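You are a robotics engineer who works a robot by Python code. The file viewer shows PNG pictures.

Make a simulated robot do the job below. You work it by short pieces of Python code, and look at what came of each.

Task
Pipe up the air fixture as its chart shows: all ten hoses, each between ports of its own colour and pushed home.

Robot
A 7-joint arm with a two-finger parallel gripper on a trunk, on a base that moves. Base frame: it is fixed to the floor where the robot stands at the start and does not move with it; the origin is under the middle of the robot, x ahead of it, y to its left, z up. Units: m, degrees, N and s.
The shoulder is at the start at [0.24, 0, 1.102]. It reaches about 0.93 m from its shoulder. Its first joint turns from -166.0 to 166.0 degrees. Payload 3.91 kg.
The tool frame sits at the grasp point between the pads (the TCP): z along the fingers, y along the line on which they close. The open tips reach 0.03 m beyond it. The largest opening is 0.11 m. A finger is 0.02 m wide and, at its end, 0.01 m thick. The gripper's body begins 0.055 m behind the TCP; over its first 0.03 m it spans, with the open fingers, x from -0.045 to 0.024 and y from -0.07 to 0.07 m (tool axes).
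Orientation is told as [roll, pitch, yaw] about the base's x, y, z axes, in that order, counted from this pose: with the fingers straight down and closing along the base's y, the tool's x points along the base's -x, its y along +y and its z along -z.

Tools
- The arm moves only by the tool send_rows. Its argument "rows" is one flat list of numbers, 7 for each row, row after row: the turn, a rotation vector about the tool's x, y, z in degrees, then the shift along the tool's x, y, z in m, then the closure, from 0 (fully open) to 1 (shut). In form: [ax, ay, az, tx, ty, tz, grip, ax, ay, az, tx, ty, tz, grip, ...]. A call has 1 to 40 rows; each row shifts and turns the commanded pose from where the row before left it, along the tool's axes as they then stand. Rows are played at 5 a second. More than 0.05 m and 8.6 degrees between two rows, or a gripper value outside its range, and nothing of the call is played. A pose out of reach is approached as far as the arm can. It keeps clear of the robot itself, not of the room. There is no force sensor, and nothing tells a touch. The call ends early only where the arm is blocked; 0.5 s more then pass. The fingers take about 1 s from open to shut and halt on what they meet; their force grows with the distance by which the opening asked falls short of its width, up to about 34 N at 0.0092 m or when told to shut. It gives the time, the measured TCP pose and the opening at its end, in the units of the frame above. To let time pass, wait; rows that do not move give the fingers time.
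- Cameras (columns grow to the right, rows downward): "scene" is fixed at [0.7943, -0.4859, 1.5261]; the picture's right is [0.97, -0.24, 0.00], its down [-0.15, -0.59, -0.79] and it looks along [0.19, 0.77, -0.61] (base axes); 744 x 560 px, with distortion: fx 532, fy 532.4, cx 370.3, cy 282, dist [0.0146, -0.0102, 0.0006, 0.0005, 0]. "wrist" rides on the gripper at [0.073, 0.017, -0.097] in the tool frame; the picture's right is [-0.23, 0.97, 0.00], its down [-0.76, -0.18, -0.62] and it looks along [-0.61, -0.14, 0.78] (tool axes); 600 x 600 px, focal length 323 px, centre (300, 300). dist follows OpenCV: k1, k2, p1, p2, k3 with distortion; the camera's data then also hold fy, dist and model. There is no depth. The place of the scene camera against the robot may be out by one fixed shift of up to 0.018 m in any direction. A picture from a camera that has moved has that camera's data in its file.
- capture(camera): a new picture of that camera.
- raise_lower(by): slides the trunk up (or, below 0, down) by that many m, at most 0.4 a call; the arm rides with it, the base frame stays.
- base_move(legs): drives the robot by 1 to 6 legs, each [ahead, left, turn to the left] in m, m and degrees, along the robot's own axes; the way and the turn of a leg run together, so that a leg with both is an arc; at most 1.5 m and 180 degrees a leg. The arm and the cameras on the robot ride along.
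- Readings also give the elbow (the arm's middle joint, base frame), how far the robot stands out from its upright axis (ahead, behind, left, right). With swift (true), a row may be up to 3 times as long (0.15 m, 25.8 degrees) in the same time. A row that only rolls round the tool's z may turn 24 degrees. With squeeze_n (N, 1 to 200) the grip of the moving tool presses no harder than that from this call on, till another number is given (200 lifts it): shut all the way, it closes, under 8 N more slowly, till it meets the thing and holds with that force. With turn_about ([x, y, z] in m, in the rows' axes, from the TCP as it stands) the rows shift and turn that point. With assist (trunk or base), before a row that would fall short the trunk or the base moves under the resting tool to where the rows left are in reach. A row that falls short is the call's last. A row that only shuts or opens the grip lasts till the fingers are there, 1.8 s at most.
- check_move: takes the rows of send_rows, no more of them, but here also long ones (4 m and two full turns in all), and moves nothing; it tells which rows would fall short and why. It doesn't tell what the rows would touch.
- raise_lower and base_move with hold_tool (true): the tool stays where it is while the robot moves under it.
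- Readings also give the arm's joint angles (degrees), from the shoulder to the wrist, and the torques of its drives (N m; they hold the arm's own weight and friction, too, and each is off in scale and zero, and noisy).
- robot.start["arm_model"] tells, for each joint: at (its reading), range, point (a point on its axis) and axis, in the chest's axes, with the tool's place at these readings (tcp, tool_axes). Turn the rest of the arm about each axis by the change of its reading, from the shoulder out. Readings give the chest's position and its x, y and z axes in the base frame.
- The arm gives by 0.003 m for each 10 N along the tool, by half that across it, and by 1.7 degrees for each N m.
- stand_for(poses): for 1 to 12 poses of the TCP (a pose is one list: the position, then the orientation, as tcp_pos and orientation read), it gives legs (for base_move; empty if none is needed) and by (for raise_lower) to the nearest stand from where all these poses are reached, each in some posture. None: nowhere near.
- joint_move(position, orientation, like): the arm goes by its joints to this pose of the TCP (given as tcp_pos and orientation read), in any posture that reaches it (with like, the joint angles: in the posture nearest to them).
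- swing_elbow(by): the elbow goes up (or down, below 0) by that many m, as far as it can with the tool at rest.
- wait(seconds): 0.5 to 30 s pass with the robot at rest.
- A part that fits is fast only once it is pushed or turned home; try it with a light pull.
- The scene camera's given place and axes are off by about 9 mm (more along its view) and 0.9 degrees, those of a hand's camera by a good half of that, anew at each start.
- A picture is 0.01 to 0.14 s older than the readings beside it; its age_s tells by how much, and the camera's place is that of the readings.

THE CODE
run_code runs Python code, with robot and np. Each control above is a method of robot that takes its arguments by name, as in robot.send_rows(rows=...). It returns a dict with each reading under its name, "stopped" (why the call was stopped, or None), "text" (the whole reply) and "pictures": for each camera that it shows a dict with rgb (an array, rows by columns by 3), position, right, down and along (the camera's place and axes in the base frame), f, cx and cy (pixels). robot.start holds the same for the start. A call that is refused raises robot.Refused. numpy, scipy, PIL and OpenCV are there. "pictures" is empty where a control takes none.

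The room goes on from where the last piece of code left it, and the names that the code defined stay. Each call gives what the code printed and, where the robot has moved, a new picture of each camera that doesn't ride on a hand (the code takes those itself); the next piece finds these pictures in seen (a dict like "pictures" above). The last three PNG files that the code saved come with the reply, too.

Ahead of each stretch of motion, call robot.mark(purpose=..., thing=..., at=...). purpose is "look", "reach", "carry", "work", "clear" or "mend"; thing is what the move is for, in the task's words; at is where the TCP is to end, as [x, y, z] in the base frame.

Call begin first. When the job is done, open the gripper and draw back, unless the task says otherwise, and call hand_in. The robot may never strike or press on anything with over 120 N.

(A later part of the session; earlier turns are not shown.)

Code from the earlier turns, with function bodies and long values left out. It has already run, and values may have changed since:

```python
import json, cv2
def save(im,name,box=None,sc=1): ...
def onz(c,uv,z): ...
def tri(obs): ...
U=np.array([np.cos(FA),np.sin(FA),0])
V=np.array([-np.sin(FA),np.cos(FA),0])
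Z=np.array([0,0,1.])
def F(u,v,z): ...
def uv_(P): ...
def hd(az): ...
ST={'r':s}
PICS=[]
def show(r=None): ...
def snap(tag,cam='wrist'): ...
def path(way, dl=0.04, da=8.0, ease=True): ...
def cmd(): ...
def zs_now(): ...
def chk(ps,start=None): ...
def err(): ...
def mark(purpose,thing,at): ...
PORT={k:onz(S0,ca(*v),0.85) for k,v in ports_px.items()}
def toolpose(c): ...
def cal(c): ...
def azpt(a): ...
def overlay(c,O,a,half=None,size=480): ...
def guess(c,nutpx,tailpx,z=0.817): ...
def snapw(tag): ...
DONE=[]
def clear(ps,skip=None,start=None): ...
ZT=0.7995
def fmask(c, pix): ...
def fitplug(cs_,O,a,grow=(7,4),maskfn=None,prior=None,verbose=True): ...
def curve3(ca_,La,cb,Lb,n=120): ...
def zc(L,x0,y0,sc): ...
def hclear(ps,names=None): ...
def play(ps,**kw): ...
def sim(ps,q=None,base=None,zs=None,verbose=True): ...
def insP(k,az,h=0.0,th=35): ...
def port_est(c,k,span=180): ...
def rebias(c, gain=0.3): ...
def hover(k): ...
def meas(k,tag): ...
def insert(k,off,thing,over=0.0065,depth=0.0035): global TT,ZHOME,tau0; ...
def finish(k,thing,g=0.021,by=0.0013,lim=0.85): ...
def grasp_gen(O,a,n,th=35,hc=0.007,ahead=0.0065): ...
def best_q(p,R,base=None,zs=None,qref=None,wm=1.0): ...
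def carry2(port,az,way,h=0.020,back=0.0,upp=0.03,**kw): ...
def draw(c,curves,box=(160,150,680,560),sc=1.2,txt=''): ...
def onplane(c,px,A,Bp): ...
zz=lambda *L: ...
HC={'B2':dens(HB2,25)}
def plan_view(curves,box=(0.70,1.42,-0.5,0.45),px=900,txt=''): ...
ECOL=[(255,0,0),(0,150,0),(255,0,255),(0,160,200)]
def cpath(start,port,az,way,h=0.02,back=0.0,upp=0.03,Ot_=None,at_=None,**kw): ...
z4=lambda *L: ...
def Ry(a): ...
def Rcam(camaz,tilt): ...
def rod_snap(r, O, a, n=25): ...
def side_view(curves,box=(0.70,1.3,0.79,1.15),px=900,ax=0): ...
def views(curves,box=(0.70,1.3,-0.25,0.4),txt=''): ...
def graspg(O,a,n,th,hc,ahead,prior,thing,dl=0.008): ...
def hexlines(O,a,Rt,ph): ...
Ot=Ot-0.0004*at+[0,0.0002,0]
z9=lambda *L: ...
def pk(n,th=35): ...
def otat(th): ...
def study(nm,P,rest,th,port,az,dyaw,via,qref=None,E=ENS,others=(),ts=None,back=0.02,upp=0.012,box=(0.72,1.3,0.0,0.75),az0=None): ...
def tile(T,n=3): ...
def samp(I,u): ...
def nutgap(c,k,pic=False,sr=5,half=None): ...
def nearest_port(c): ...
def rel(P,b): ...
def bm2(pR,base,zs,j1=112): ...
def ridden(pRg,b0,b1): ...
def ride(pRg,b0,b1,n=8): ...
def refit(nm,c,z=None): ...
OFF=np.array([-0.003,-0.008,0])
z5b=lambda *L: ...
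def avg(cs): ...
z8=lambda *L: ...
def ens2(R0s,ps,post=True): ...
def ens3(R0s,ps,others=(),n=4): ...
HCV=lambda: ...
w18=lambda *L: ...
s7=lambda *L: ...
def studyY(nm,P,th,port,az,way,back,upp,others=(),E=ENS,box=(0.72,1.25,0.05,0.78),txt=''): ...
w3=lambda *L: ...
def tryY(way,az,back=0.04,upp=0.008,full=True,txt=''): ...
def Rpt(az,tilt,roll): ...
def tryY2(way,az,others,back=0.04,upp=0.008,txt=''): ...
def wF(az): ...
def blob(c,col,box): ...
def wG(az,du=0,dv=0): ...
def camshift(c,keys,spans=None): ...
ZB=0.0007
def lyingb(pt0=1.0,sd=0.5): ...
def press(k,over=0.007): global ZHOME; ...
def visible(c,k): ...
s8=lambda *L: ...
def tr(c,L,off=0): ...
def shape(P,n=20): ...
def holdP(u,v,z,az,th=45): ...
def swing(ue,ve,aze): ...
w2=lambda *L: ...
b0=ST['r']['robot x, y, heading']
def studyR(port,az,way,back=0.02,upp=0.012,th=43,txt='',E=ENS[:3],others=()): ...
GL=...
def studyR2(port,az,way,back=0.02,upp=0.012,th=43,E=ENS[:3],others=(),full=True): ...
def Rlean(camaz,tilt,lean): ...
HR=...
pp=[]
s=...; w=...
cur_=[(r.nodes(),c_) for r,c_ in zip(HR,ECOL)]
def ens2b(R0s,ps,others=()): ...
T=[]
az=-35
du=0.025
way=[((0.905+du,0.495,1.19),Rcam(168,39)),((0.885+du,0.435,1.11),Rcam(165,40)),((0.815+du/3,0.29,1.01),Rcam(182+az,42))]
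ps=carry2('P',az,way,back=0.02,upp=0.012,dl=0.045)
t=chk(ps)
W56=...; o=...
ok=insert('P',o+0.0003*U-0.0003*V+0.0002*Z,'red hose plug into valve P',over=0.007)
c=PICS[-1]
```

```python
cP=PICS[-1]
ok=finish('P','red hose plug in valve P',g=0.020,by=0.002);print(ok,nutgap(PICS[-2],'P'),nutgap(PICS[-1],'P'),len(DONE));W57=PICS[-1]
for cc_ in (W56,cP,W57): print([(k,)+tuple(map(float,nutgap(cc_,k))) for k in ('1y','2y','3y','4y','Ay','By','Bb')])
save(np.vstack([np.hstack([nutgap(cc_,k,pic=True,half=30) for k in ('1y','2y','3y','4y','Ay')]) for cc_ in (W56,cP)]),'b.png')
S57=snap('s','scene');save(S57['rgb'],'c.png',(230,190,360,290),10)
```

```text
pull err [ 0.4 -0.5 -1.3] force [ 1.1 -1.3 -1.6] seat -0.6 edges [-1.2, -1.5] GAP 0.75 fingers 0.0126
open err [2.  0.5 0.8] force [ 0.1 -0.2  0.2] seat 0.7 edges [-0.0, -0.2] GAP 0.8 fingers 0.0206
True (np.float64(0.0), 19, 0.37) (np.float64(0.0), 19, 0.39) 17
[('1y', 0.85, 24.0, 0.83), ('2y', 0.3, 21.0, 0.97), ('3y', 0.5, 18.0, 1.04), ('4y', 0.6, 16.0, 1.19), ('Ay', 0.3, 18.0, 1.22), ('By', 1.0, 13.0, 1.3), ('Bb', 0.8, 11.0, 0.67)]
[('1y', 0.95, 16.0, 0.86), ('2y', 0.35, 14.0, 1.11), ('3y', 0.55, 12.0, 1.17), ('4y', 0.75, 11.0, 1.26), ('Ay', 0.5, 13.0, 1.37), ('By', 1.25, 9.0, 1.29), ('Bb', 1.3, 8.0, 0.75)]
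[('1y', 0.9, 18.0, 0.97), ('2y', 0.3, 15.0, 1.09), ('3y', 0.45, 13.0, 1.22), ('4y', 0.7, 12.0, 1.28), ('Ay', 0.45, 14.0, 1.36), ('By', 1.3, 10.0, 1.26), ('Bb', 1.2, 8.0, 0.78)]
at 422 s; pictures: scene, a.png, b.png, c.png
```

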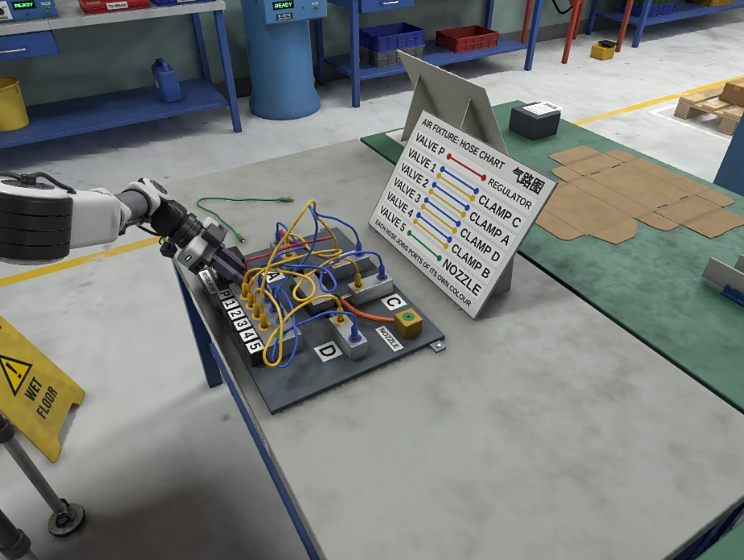

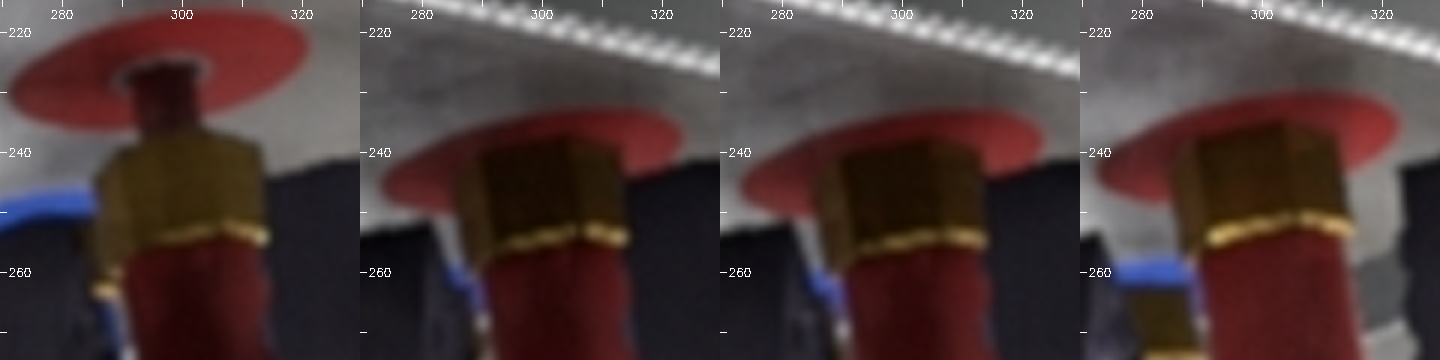

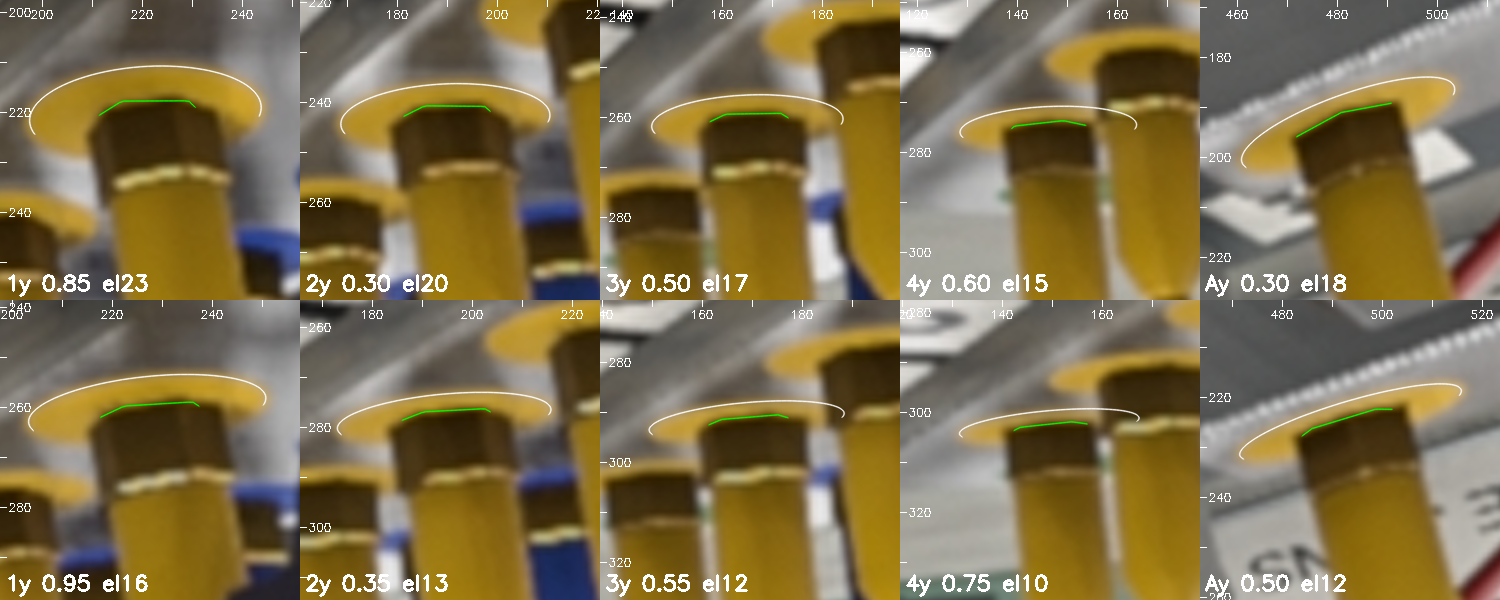

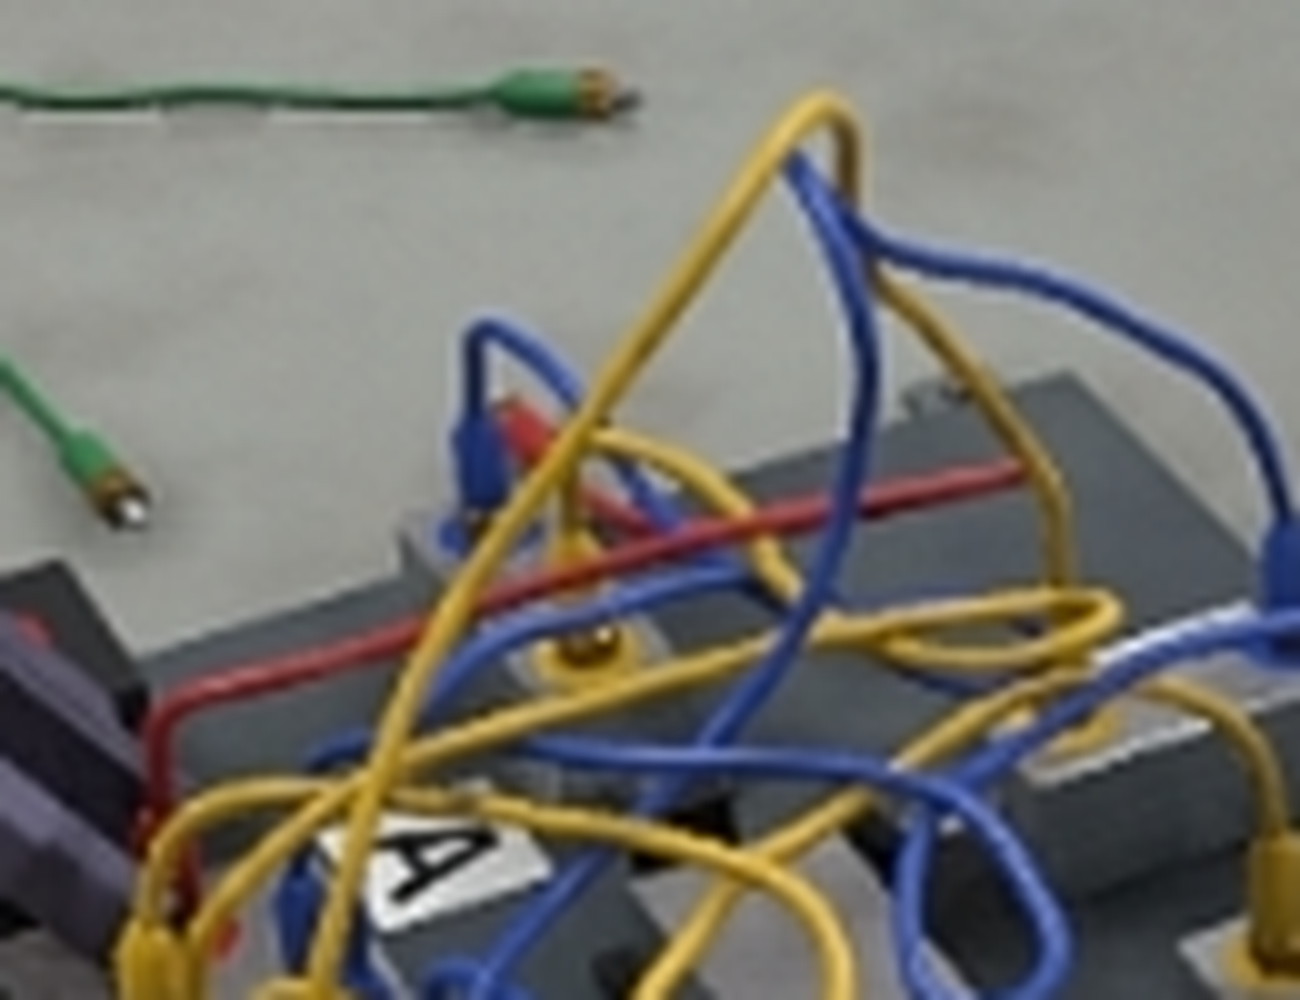

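```python
print('1b',nutgap(W56,'1b'))
p0,R0_,g=cmd();zt=R0_[:,2];d=PORT['1y']-PORT['P']-0.0008*Z
ps=path([cmd(),(p0-0.022*zt,R0_,0.02),(p0-0.03*zt+0.5*d,R0_,0.02),(p0-0.022*zt+d,R0_,0.02),(p0+d,R0_,0.02)],dl=0.014)
sim(ps);clear(ps[2:-2]);clear(ps[-2:],skip=['1y']);t=chk(ps);print(t)
if t.startswith('every'):
    mark('mend','yellow hose plug in valve 1',ps[-1][0]);play(ps);show();print(err());c=snapw('at1y');print(nutgap(c,'1y'),nutgap(c,'P'));P_=port_est(c,'1y',110)
    p_,R_=toolpose(c);print('port in tool',(R_.T@(P_-p_)*1000).round(1),'Ot',(Ot*1000).round(1));save(c['rgb'],'a.png',(100,130,500,420),3.5)
```

```text
1b (np.float64(0.65), 21, 0.74)
n 8 q [  75.   98. -119.  135. -150.   77.  -66.] margin 8 (j4 row 4) maxstep 2 arm clear 143 ('fore', 'box3', 0) elbow [ 0.51 -0.05  1.2 ]
clear {'fing': (5, '1y', 3), 'body': (52, 'box3', 3), 'cam': (75, 'box3', 0), 'wrist': (112, 'box3', 3)} of 4
clear {'fing': (1, '1y', 0), 'body': (38, 'box3', 1), 'cam': (64, 'box3', 1), 'wrist': (95, 'box3', 1)} of 2
every row is in reach
t 423.6 uvz [0.7936 0.146  0.8849] ori [-0.1, -43.3, -18.5] gap 0.0206 q [75.5, 97.5, -119.0, 134.3, -149.7, 76.8, -66.3] elbow [ 0.506  -0.0462  1.2003] base [0.0489, 0.3011, 19.0] chest z 1.1689 stopped None
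(array([ 0.2064,  1.0678, -0.0826]), array([-0.1623,  0.0014, -0.0277]))
(np.float64(0.75), 19, 0.48) (np.float64(0.1), 19, 0.56)
port 1y shift px [-2.  -0.2] contrast 38 est-map [-0.7 -0.6 -0.2]
port in tool [ 6.3 -0.3 39.9] Ot [ 6.7 -0.1 40.3]
at 424 s; pictures: scene, a.png
```

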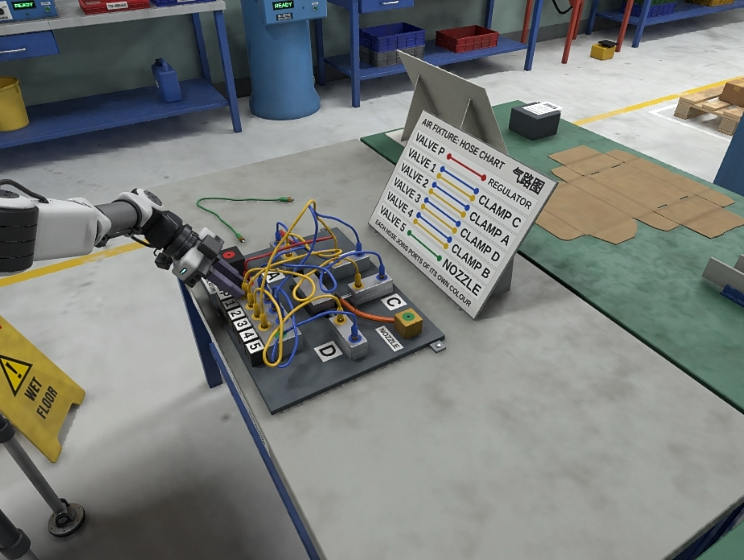

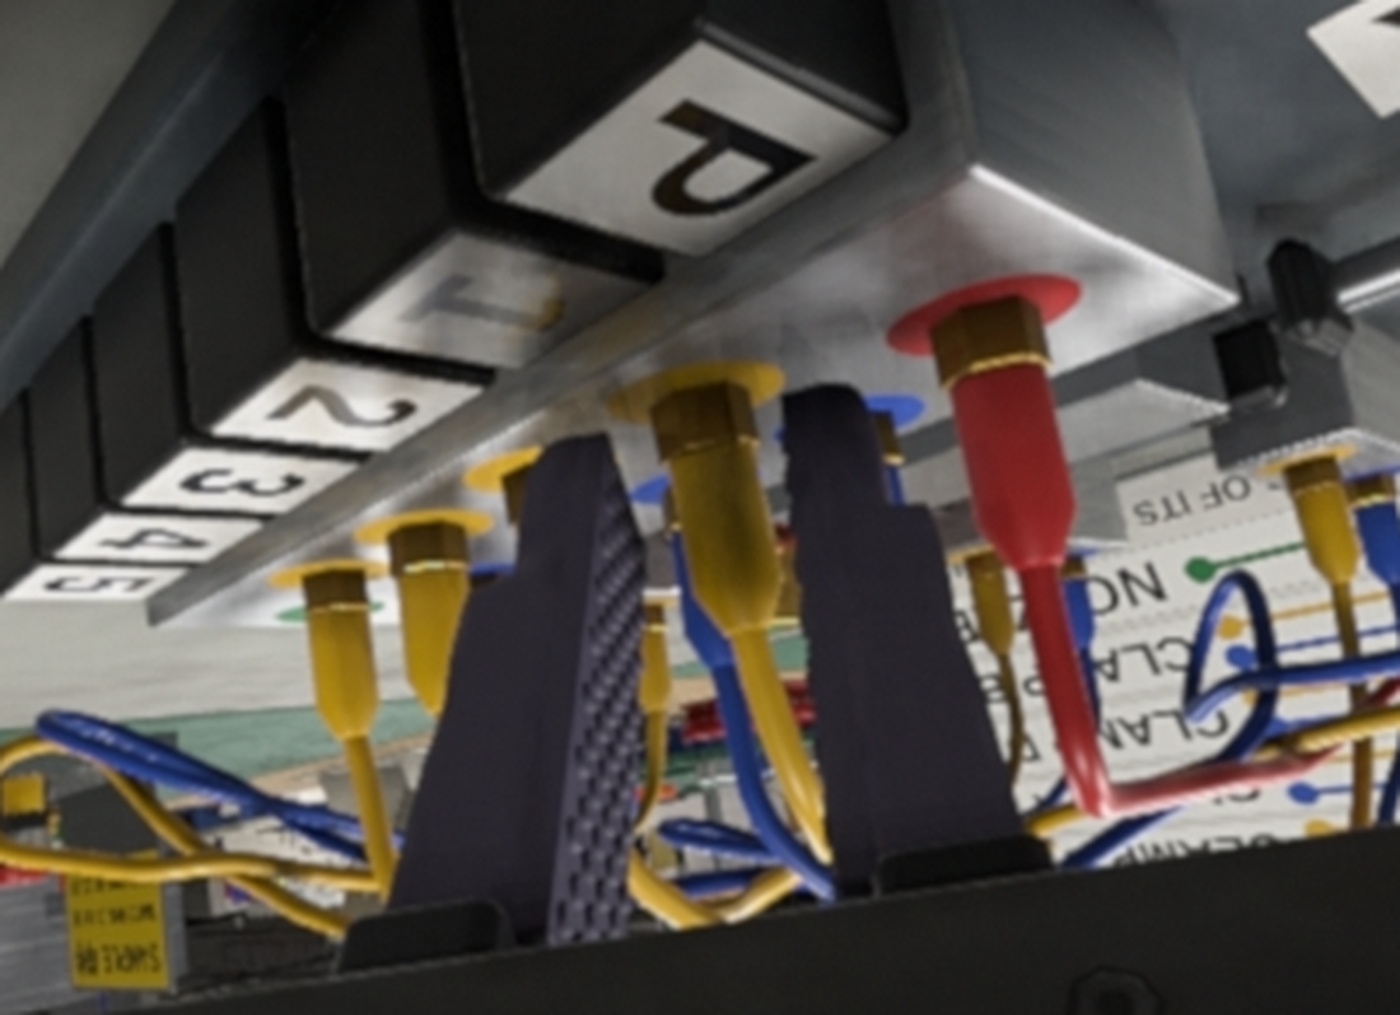

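```python
p0,R0_,g=cmd();TT=[];tau0=np.array(ST['r']['joint torques']);mark('mend','yellow hose plug in valve 1',p0-0.0008*Z)
play([(p0,R0_,0.0)]+path([(p0,R0_,0),(p0-0.0075*Z,R0_,0)],dl=0.004));c,f,sg,gp=meas('1y','press');print(nutgap(c,'1y'));ng=nutgap(c,'1y')[0]
if ng<0.35:
    ZHOME=p0-0.0008*Z;play(path([cmd(),(ZHOME+0.0012*Z,R0_,0)],dl=0.005));c,f,sg,gp=meas('1y','pull');print(nutgap(c,'1y'))
    mark('clear','yellow hose plug in valve 1',cmd()[0]);play([(cmd()[0],R0_,0.02)]);c,f,sg,gp=meas('1y','open');print(nutgap(c,'1y'),nutgap(c,'P'))
save(np.hstack(TT),'a.png')
```

```text
press err [-0.4  1.6  6.9] force [-1.6 -0.7 11.1] seat -1.0 edges [-1.7, -1.9] GAP 0.8 fingers 0.0123
(np.float64(0.35), 18, 0.55)
at 425 s; pictures: scene, a.png
```

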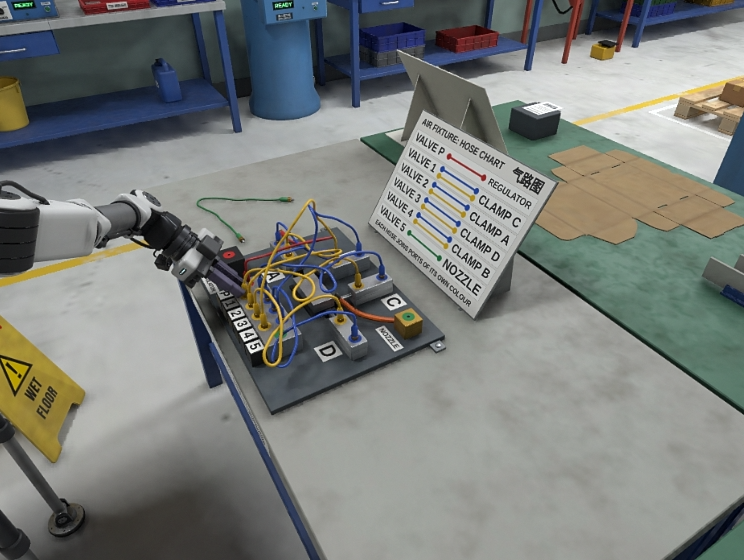

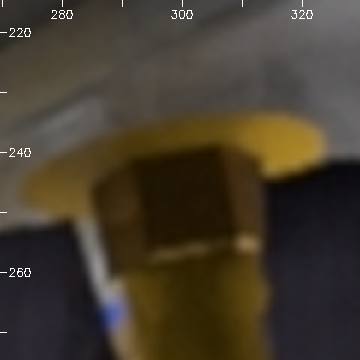

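```python
play([(p0-0.0105*Z,R0_,0)]);c,f,sg,gp=meas('1y','press');print(nutgap(c,'1y'))
save(np.hstack([nutgap(PICS[i],'1y',pic=True,half=20) for i in (-3,-2,-1)]+[nutgap(cP,'P',pic=True,half=20)]),'a.png',None,1.6)
```

```text
press err [0.9 2.  7.7] force [-1.4 -1.3 15. ] seat -1.7 edges [-2.2, -2.4] GAP 0.6 fingers 0.0123
(np.float64(0.2), 17, 0.58)
at 425 s; pictures: scene, a.png
```

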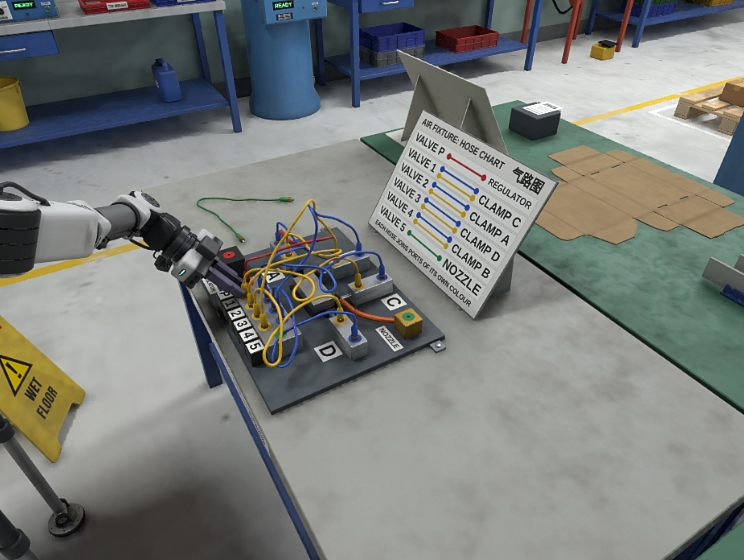

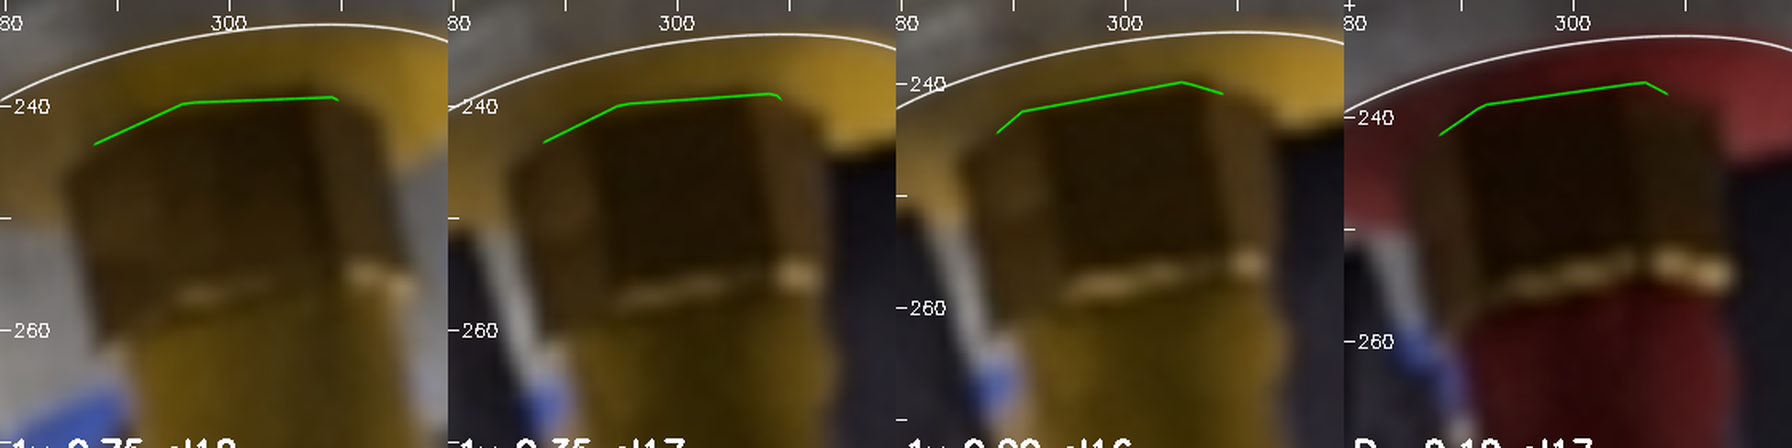

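```python
play(path([cmd(),(p0-0.001*Z,R0_,0)],dl=0.005));c,f,sg,gp=meas('1y','ease');print(nutgap(c,'1y'))
mark('clear','yellow hose plug in valve 1',F(0.80,0.30,1.0));play([(cmd()[0],R0_,0.02)]);c,f,sg,gp=meas('1y','open');print(nutgap(c,'1y'),nutgap(c,'P'))
save(np.hstack([nutgap(PICS[i],'1y',pic=True,half=20) for i in (-2,-1)]),'a.png',None,1.6)
cS=cal(S57);s10=lambda *L:zc(L,230,190,10);print([uv_(onz(cS,s10((503,403))[0],z)).round(3) for z in (0.806,0.82,0.83)])
```

```text
ease err [ 1.   1.2 -0.7] force [-2.4  0.4  1.5] seat -2.1 edges [-2.8, -2.9] GAP 0.75 fingers 0.0123
(np.float64(0.3), 18, 0.46)
open err [ 1.   1.  -0.4] force [ 0.3 -0.4 -0.3] seat -1.7 edges [-2.6, -2.7] GAP 0.95 fingers 0.0203
(np.float64(0.45), 18, 0.48) (np.float64(0.1), 19, 0.52)
[array([0.985, 0.392, 0.806]), array([0.978, 0.371, 0.82 ]), array([0.973, 0.356, 0.83 ])]
at 427 s; pictures: scene, a.png
```

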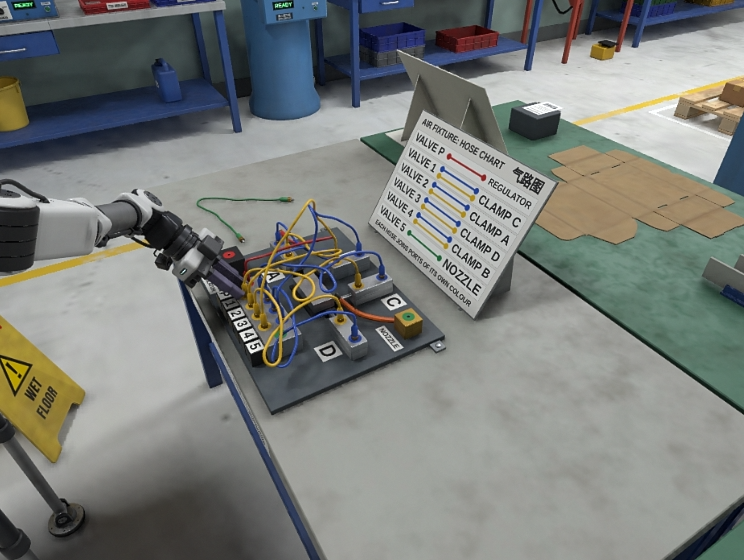

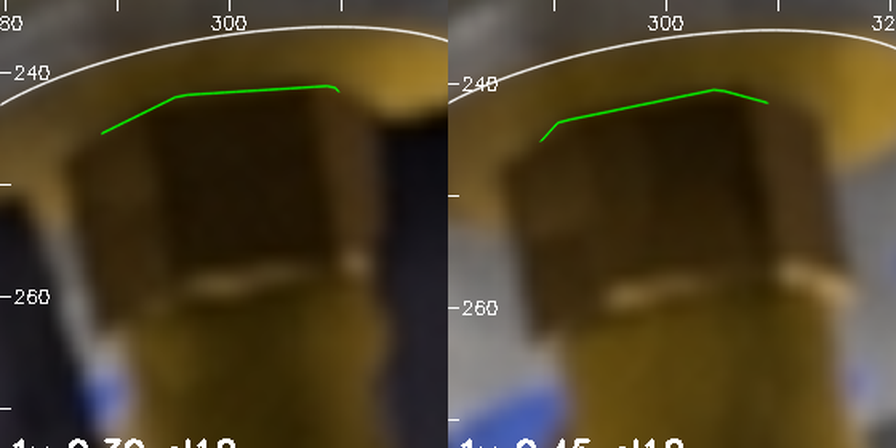

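```python
p0,R0_,g=cmd();zt=R0_[:,2]
ps=path([cmd(),(p0-0.02*zt,R0_,g),(p0-0.05*zt+0.008*Z,R0_,g),(F(0.775,0.23,0.99),Rcam(138,34),0.022),(F(0.86,0.35,1.005),Rcam(118,15),0.024),(F(0.93,0.385,0.99),Rcam(103,-2),0.024)],dl=0.04)
sim(ps);clear(ps[2:]);t=chk(ps);print(t)
if t.startswith('every'):
    play(ps[:4]);mark('reach','free plug of the red hose',F(0.985,0.36,0.83));play(ps[4:]);show();print(err())
    W58=snapw('way');S58=snap('way','scene');save(W58['rgb'],'a.png',None,2);save(S58['rgb'],'b.png',(230,190,360,290),10)
```

```text
n 12 q [ 37.  90. -86.  88. -89.  93. -50.] margin 3 (j4 row 2) maxstep 12 arm clear 162 ('fore', 'box3', 0) elbow [0.69 0.11 1.17]
clear {'fing': (62, 'P', 0), 'body': (115, 'box3', 0), 'cam': (129, 'box3', 0), 'wrist': (174, 'box3', 0)} of 10
every row is in reach
t 430.9 uvz [0.9303 0.3866 0.9896] ori [-0.2, 1.8, -60.5] gap 0.0236 q [37.1, 90.0, -86.4, 86.6, -88.6, 92.5, -50.7] elbow [0.6828 0.1181 1.1742] base [0.0489, 0.3011, 19.0] chest z 1.1704 stopped None
(array([ 0.3088,  1.6339, -0.4   ]), array([ 0.2066, -0.2003, -0.1995]))
at 431 s; pictures: scene, a.png, b.png
```

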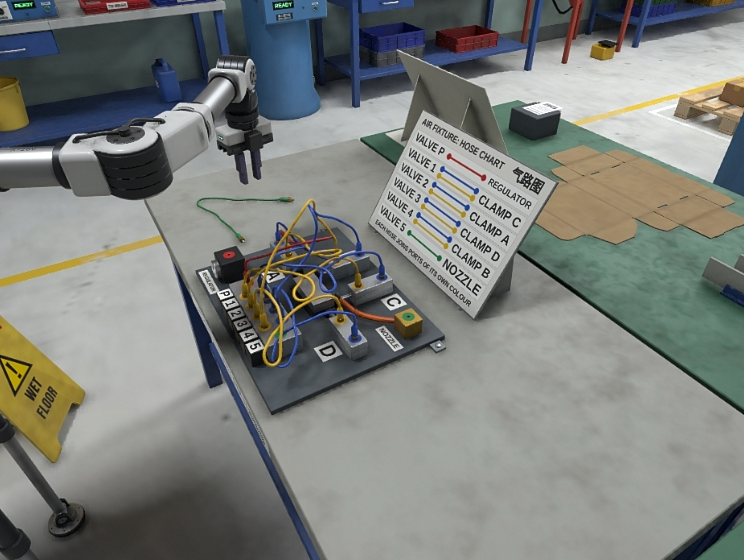

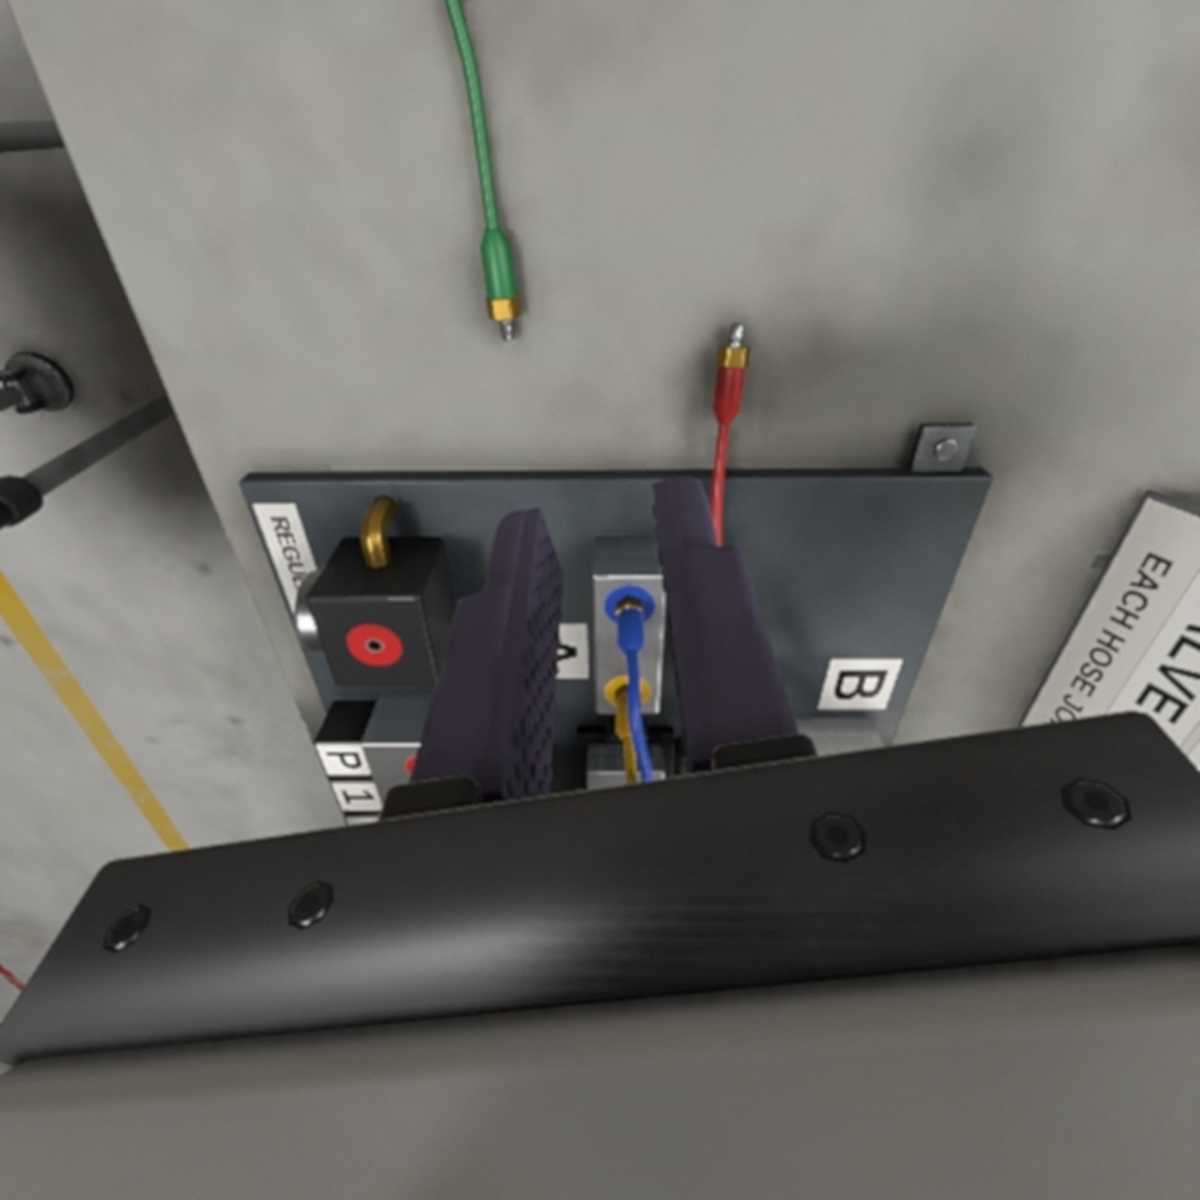

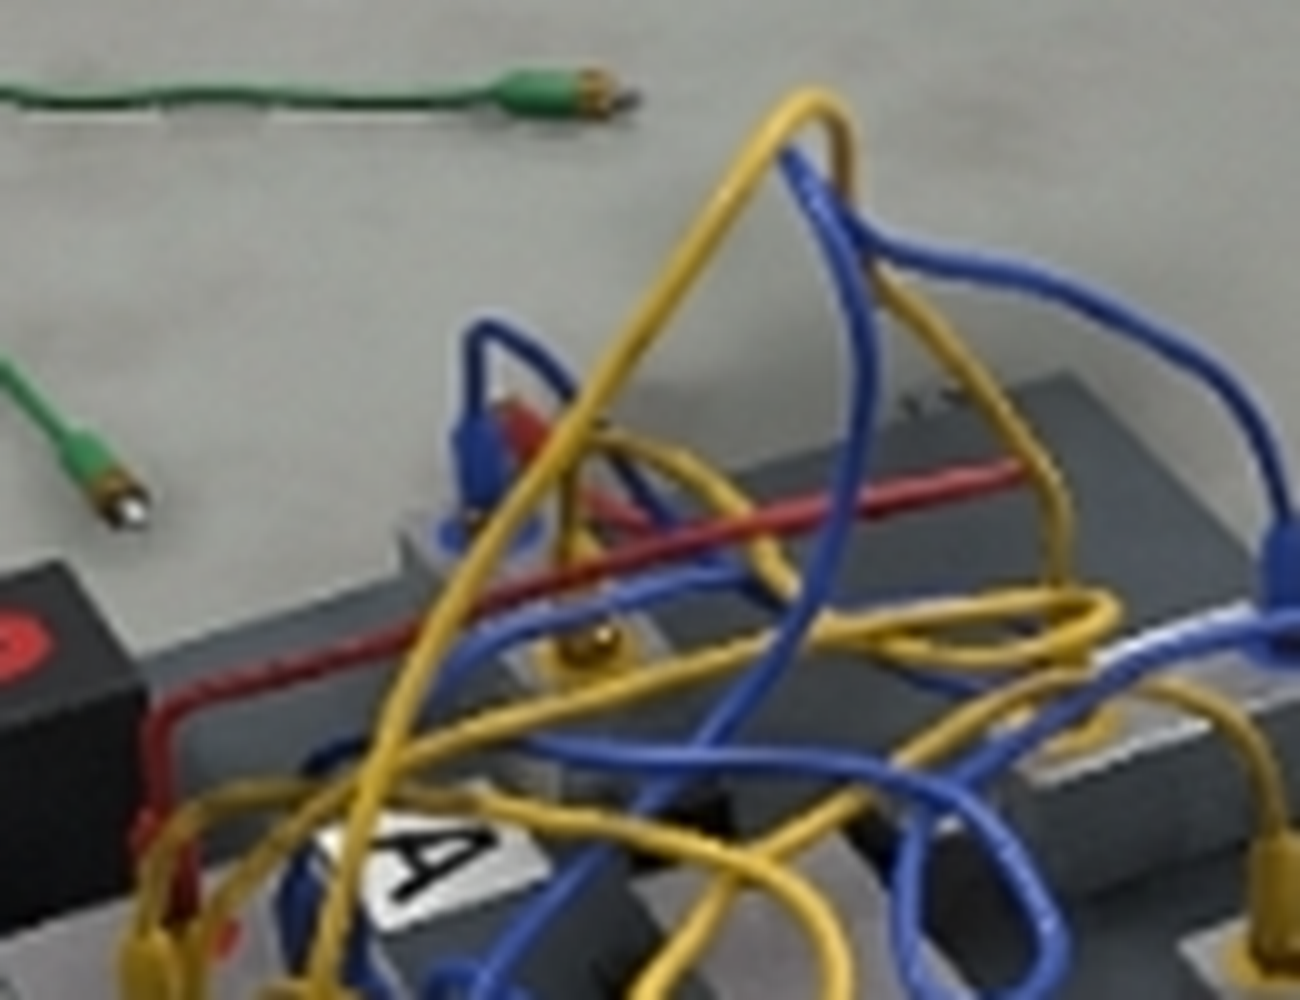

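```python
c=W58;print(rebias(c,0.3));cW=cal(c);cS=cal(S58)
n_,e1=tri([(cW,np.array(w2((735,348))[0])),(cS,np.array(s10((503,403))[0]))]);print(uv_(n_),e1)
O,a=guess(cW,w2((734,355))[0],w2((724,422))[0],0.812)
for pt in (-10,-25):
    a0=hd(azpt(a)[0])*np.cos(np.radians(pt))+Z*np.sin(np.radians(pt))
    O1,a1=fitplug([cW],onz(cW,w2((735,348))[0],0.807),a0,prior=lambda x:np.array([(x[2]-(ZT+ZB+max(0.0058*np.cos(np.radians(x[4])),0.0023-0.0077*np.sin(np.radians(x[4])))))/0.0003,(x[4]-pt)/15]),maskfn=fmask)
hs=curve3(cW,w2((724,422),(720,480),(717,545)),cS,s10((545,458),(590,495),(650,530)));print(np.array([uv_(p) for p in hs[::8]]).round(3))
save(np.hstack([overlay(cW,O1,a1,half=40,size=640),overlay(cS,O1-F(*OFF),a1,half=20,size=640)]),'a.png')
for th in (35,42,50):
    pg,Rg,_=grasp_gen(O1,a1,Z,th,0.0068,0.006);print(th,bm2((pg,Rg),b0,zs_now()),best_q(pg,Rg).round(),end=' ');clear([(pg,Rg,0.022)]);hclear([(pg,Rg,0.022)],['B1','Y3','B4','Y4'])
```

```text
[ 0.433   0.6892 -0.3632]
[0.9836 0.3857 0.8104] [array([-0.4, -0.1]), array([ 0.1, -0. ])]
O [0.9843 0.3852 0.8058] az,pitch [87.6 -7.9] sd [0.1 0.1 0.3] [0.3 1. ] shift []
O [0.9842 0.3852 0.8057] az,pitch [87.7 -8. ] sd [0.1 0.1 0.3] [0.3 1. ] shift []
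[[0.982 0.355 0.812]
 [0.983 0.343 0.813]
 [0.983 0.331 0.816]
 [0.983 0.319 0.819]
 [0.983 0.307 0.822]]
35 30 [ 45.  64. -83.  65. -71.  68. -76.] clear {'fing': (0, 'box0', 0), 'body': (-5, 'Ab', 0), 'cam': (87, 'Ab', 0), 'wrist': (16, 'Ay', 0)} of 1
hose clear {'B1': (142, 'wrist', 0, [0.85, 0.06, 0.9]), 'Y3': (13, 'wrist', 0, [0.99, 0.14, 0.96]), 'B4': (3, 'wrist', 0, [0.94, 0.23, 0.92]), 'Y4': (4, 'wrist', 0, [0.94, 0.16, 0.97])}
42 30 [ 44.  68. -87.  68. -74.  67. -71.] clear {'fing': (0, 'box0', 0), 'body': (-2, 'box4', 0), 'cam': (99, 'Ab', 0), 'wrist': (28, 'Ay', 0)} of 1
hose clear {'B1': (161, 'wrist', 0, [0.85, 0.06, 0.9]), 'Y3': (37, 'wrist', 0, [0.99, 0.13, 0.98]), 'B4': (2, 'body', 0, [0.94, 0.28, 0.88]), 'Y4': (8, 'wrist', 0, [0.94, 0.18, 0.95])}
50 30 [ 43.  72. -91.  70. -78.  67. -64.] clear {'fing': (1, 'box0', 0), 'body': (7, 'Ab', 0), 'cam': (113, 'Ab', 0), 'wrist': (37, 'Ab', 0)} of 1
hose clear {'B1': (186, 'wrist', 0, [0.85, 0.06, 0.91]), 'Y3': (65, 'wrist', 0, [0.99, 0.13, 0.97]), 'B4': (8, 'wrist', 0, [0.94, 0.27, 0.91]), 'Y4': (33, 'body', 0, [0.94, 0.22, 0.91])}
at 431 s; pictures: a.png
```

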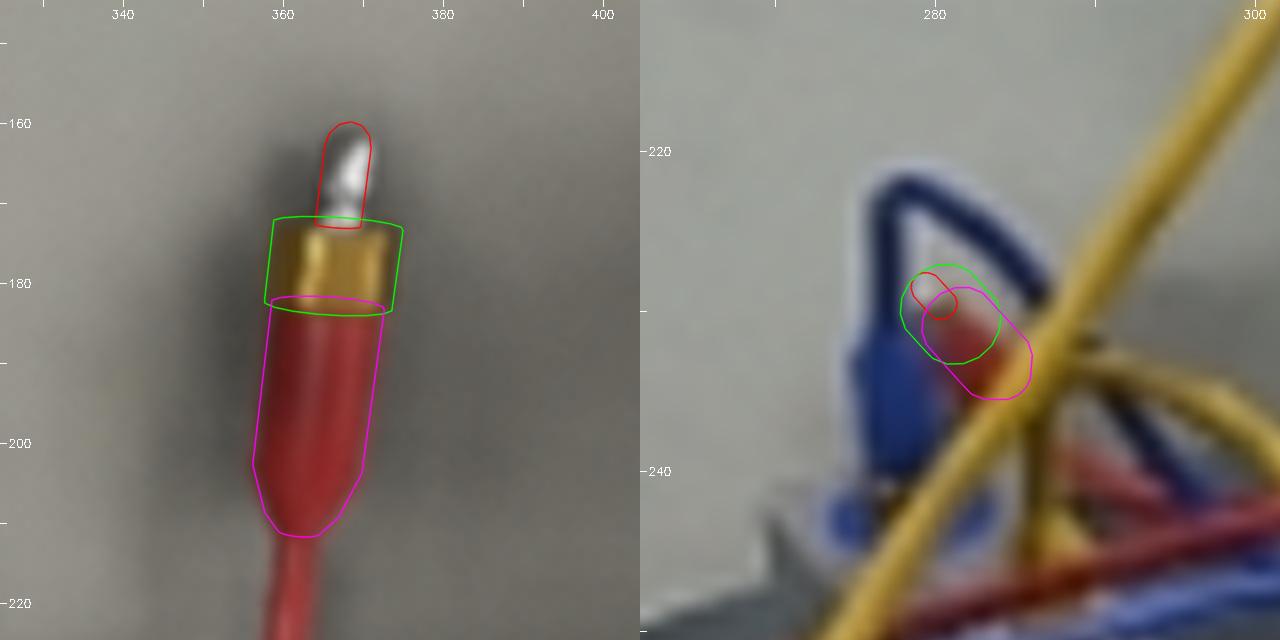

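```python
TH=56
pg,Rg,_=grasp_gen(O1,a1,Z,TH,0.0068,0.006);clear([(pg,Rg,0.022)]);hclear([(pg,Rg,0.022)],['B1','Y3','B4','Y4']);print([ (az,bm2(insP('R',az,0,TH),b0,zs_now())) for az in (-100,-80,-60,-40)])
pre=(pg+0.02*Z,Rg,0.022)
ps=path([cmd(),(pre[0]+0.045*Z+0.004*V-0.01*U,Rcam(90,-22),0.022),pre],dl=0.04);sim(ps);clear(ps);t=chk(ps+[(pg,Rg,0.022)]);print(t)
if t.startswith('every'):
    play(ps);show();print(err());c=snapw('pre');W59=c;print(rebias(c))
    O2,a2=fitplug([cal(c),cal(W58)],O1,a1,prior=lambda x:np.array([(x[2]-(ZT+0.0065))/0.001]),maskfn=fmask)
    O3,a3=fitplug([cal(c)],O2,a2,prior=lambda x:np.array([(x[2]-0.8063)/0.0003,(x[4]-azpt(a2)[1])/2]),maskfn=fmask)
    save(np.hstack([cv2.resize(c['rgb'],(640,640)),overlay(cal(c),O3,a3,half=40,size=640)]),'a.png');save(snap('s','scene')['rgb'],'b.png',(210,160,360,290),8)
```

```text
clear {'fing': (1, 'box0', 0), 'body': (9, 'Ab', 0), 'cam': (123, 'Ab', 0), 'wrist': (45, 'Ab', 0)} of 1
hose clear {'B1': (206, 'wrist', 0, [0.85, 0.06, 0.91]), 'Y3': (85, 'wrist', 0, [0.99, 0.13, 0.97]), 'B4': (13, 'body', 0, [0.94, 0.27, 0.91]), 'Y4': (46, 'body', 0, [0.94, 0.22, 0.91])}
[(-100, 11), (-80, 14), (-60, 15), (-40, 15)]
n 6 q [ 41.  71. -85.  72. -88.  74. -58.] margin 24 (j6 row 0) maxstep 4 arm clear 96 ('elbow', '1y', 5) elbow [0.66 0.1  1.06]
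clear {'fing': (21, 'box0', 5), 'body': (13, 'Ab', 5), 'cam': (136, 'Ab', 5), 'wrist': (64, 'Ab', 5)} of 6
every row is in reach
t 432.7 uvz [0.9833 0.3585 0.8527] ori [0.2, 26.0, -75.9] gap 0.0214 q [41.3, 71.6, -85.4, 71.5, -87.1, 73.8, -58.6] elbow [0.6606 0.1039 1.0575] base [0.0488, 0.3011, 19.0] chest z 1.1704 stopped None
(array([ 0.2039,  0.2151, -0.1058]), array([-0.1412,  0.0452, -0.1206]))
[0.3605 0.3034 0.5338]
O [0.9844 0.3838 0.8019] az,pitch [86.8 -9.7] sd [0.4 0.4 0.5] [0.1 0.6] shift [ 0.7  0.4 -0.9  0.2]
O [0.9845 0.3846 0.8054] az,pitch [86.3 -6. ] sd [0.1 0.1 0.3] [0.1 0.5] shift []
at 433 s; pictures: scene, a.png, b.png
```

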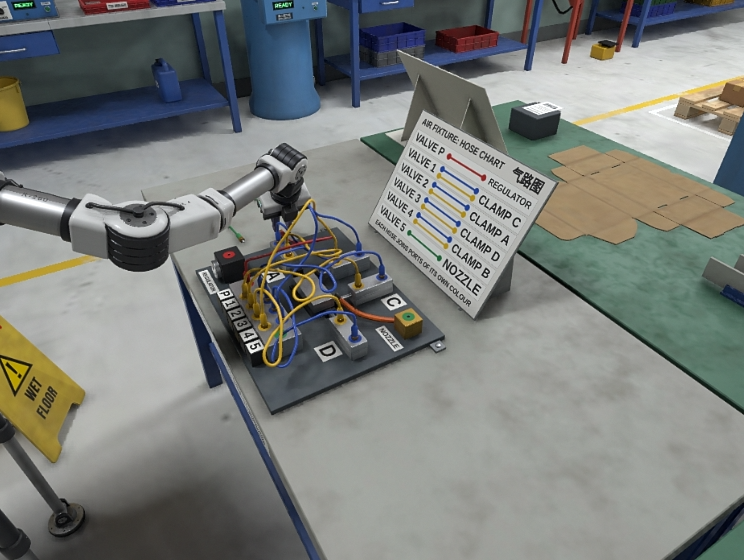

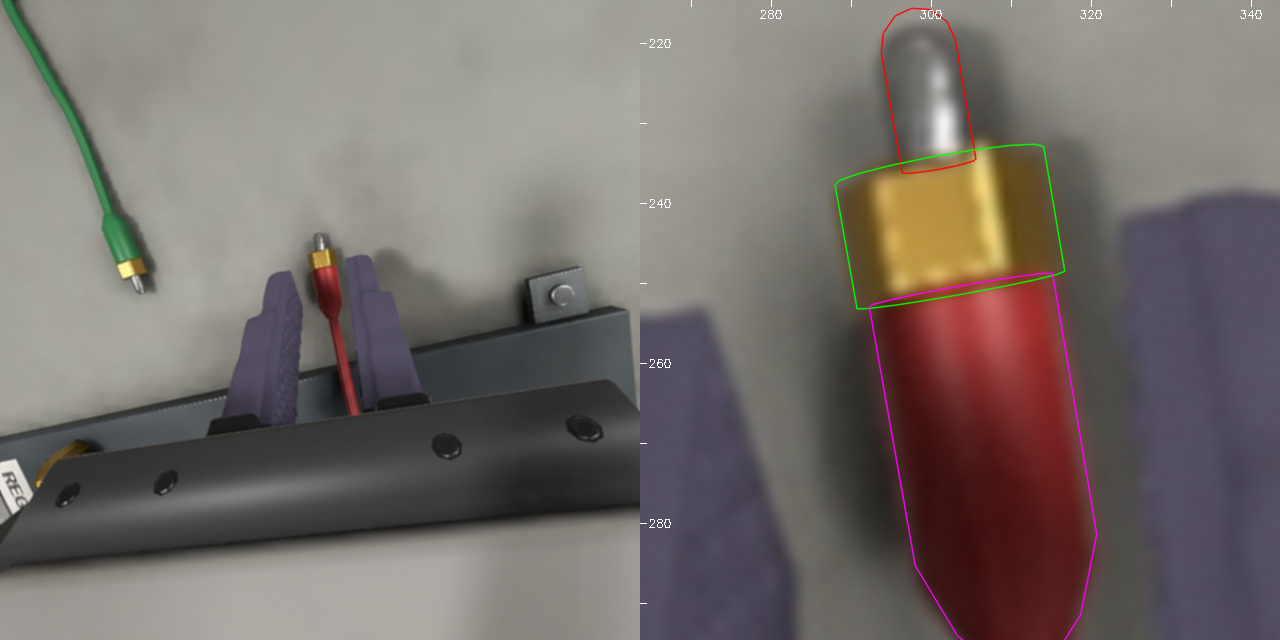

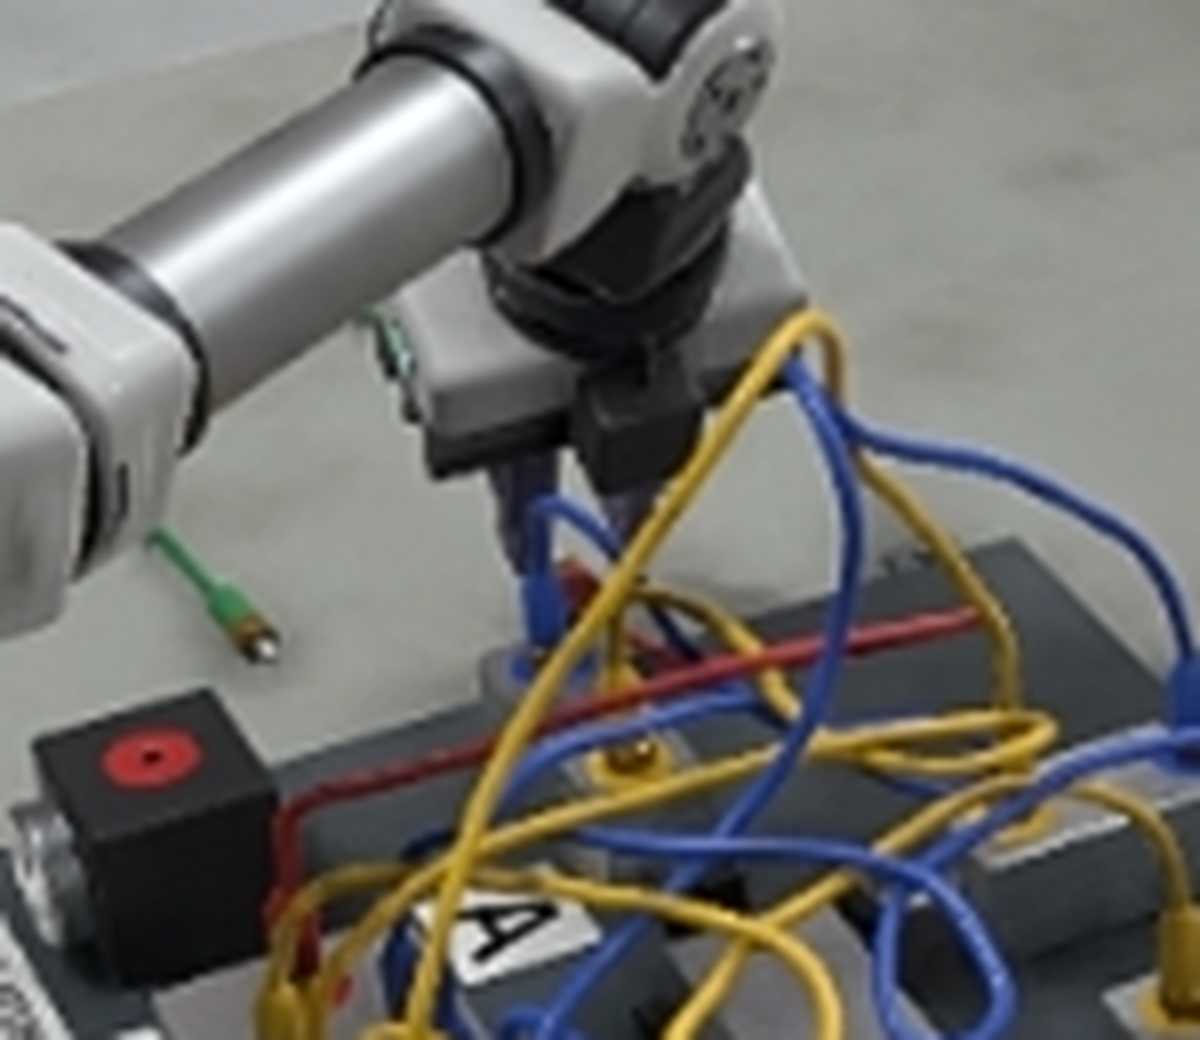

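```python
pr=lambda x:np.array([(x[2]-0.8060)/0.0001,(x[4]+9)/0.7])
O3,a3=fitplug([cal(c)],O2,a2,prior=pr,maskfn=fmask)
graspg(O3,a3,Z,TH,0.0064,0.0058,pr,'free plug of the red hose');print('ok')
```

```text
O [0.9846 0.3846 0.8059] az,pitch [86.3 -6.6] sd [0.1 0.  0.1] [0.1 0.4] shift []
clear {'fing': (1, 'box0', 0), 'body': (6, 'Ab', 0), 'cam': (120, 'Ab', 0), 'wrist': (42, 'Ab', 0)} of 1
t 434.3 uvz [0.9828 0.3578 0.8327] ori [0.2, 27.2, -77.0] gap 0.0128 q [41.6, 69.6, -86.0, 70.4, -87.5, 71.9, -59.5] elbow [0.6527 0.1025 1.0467] base [0.0489, 0.3011, 19.0] chest z 1.1704 stopped None
(array([0.0102, 0.5562, 0.0881]), array([-0.0327, -0.1759, -0.3246]))
O [0.9841 0.3854 0.8059] az,pitch [86.3 -8.4] sd [0.  0.  0.1] [0.1 0.4] shift []
in hand [13.  -0.3 36.7] [0.8134 0.0043 0.5817] theta 54.4
ok
at 434 s; pictures: scene, b.png
```

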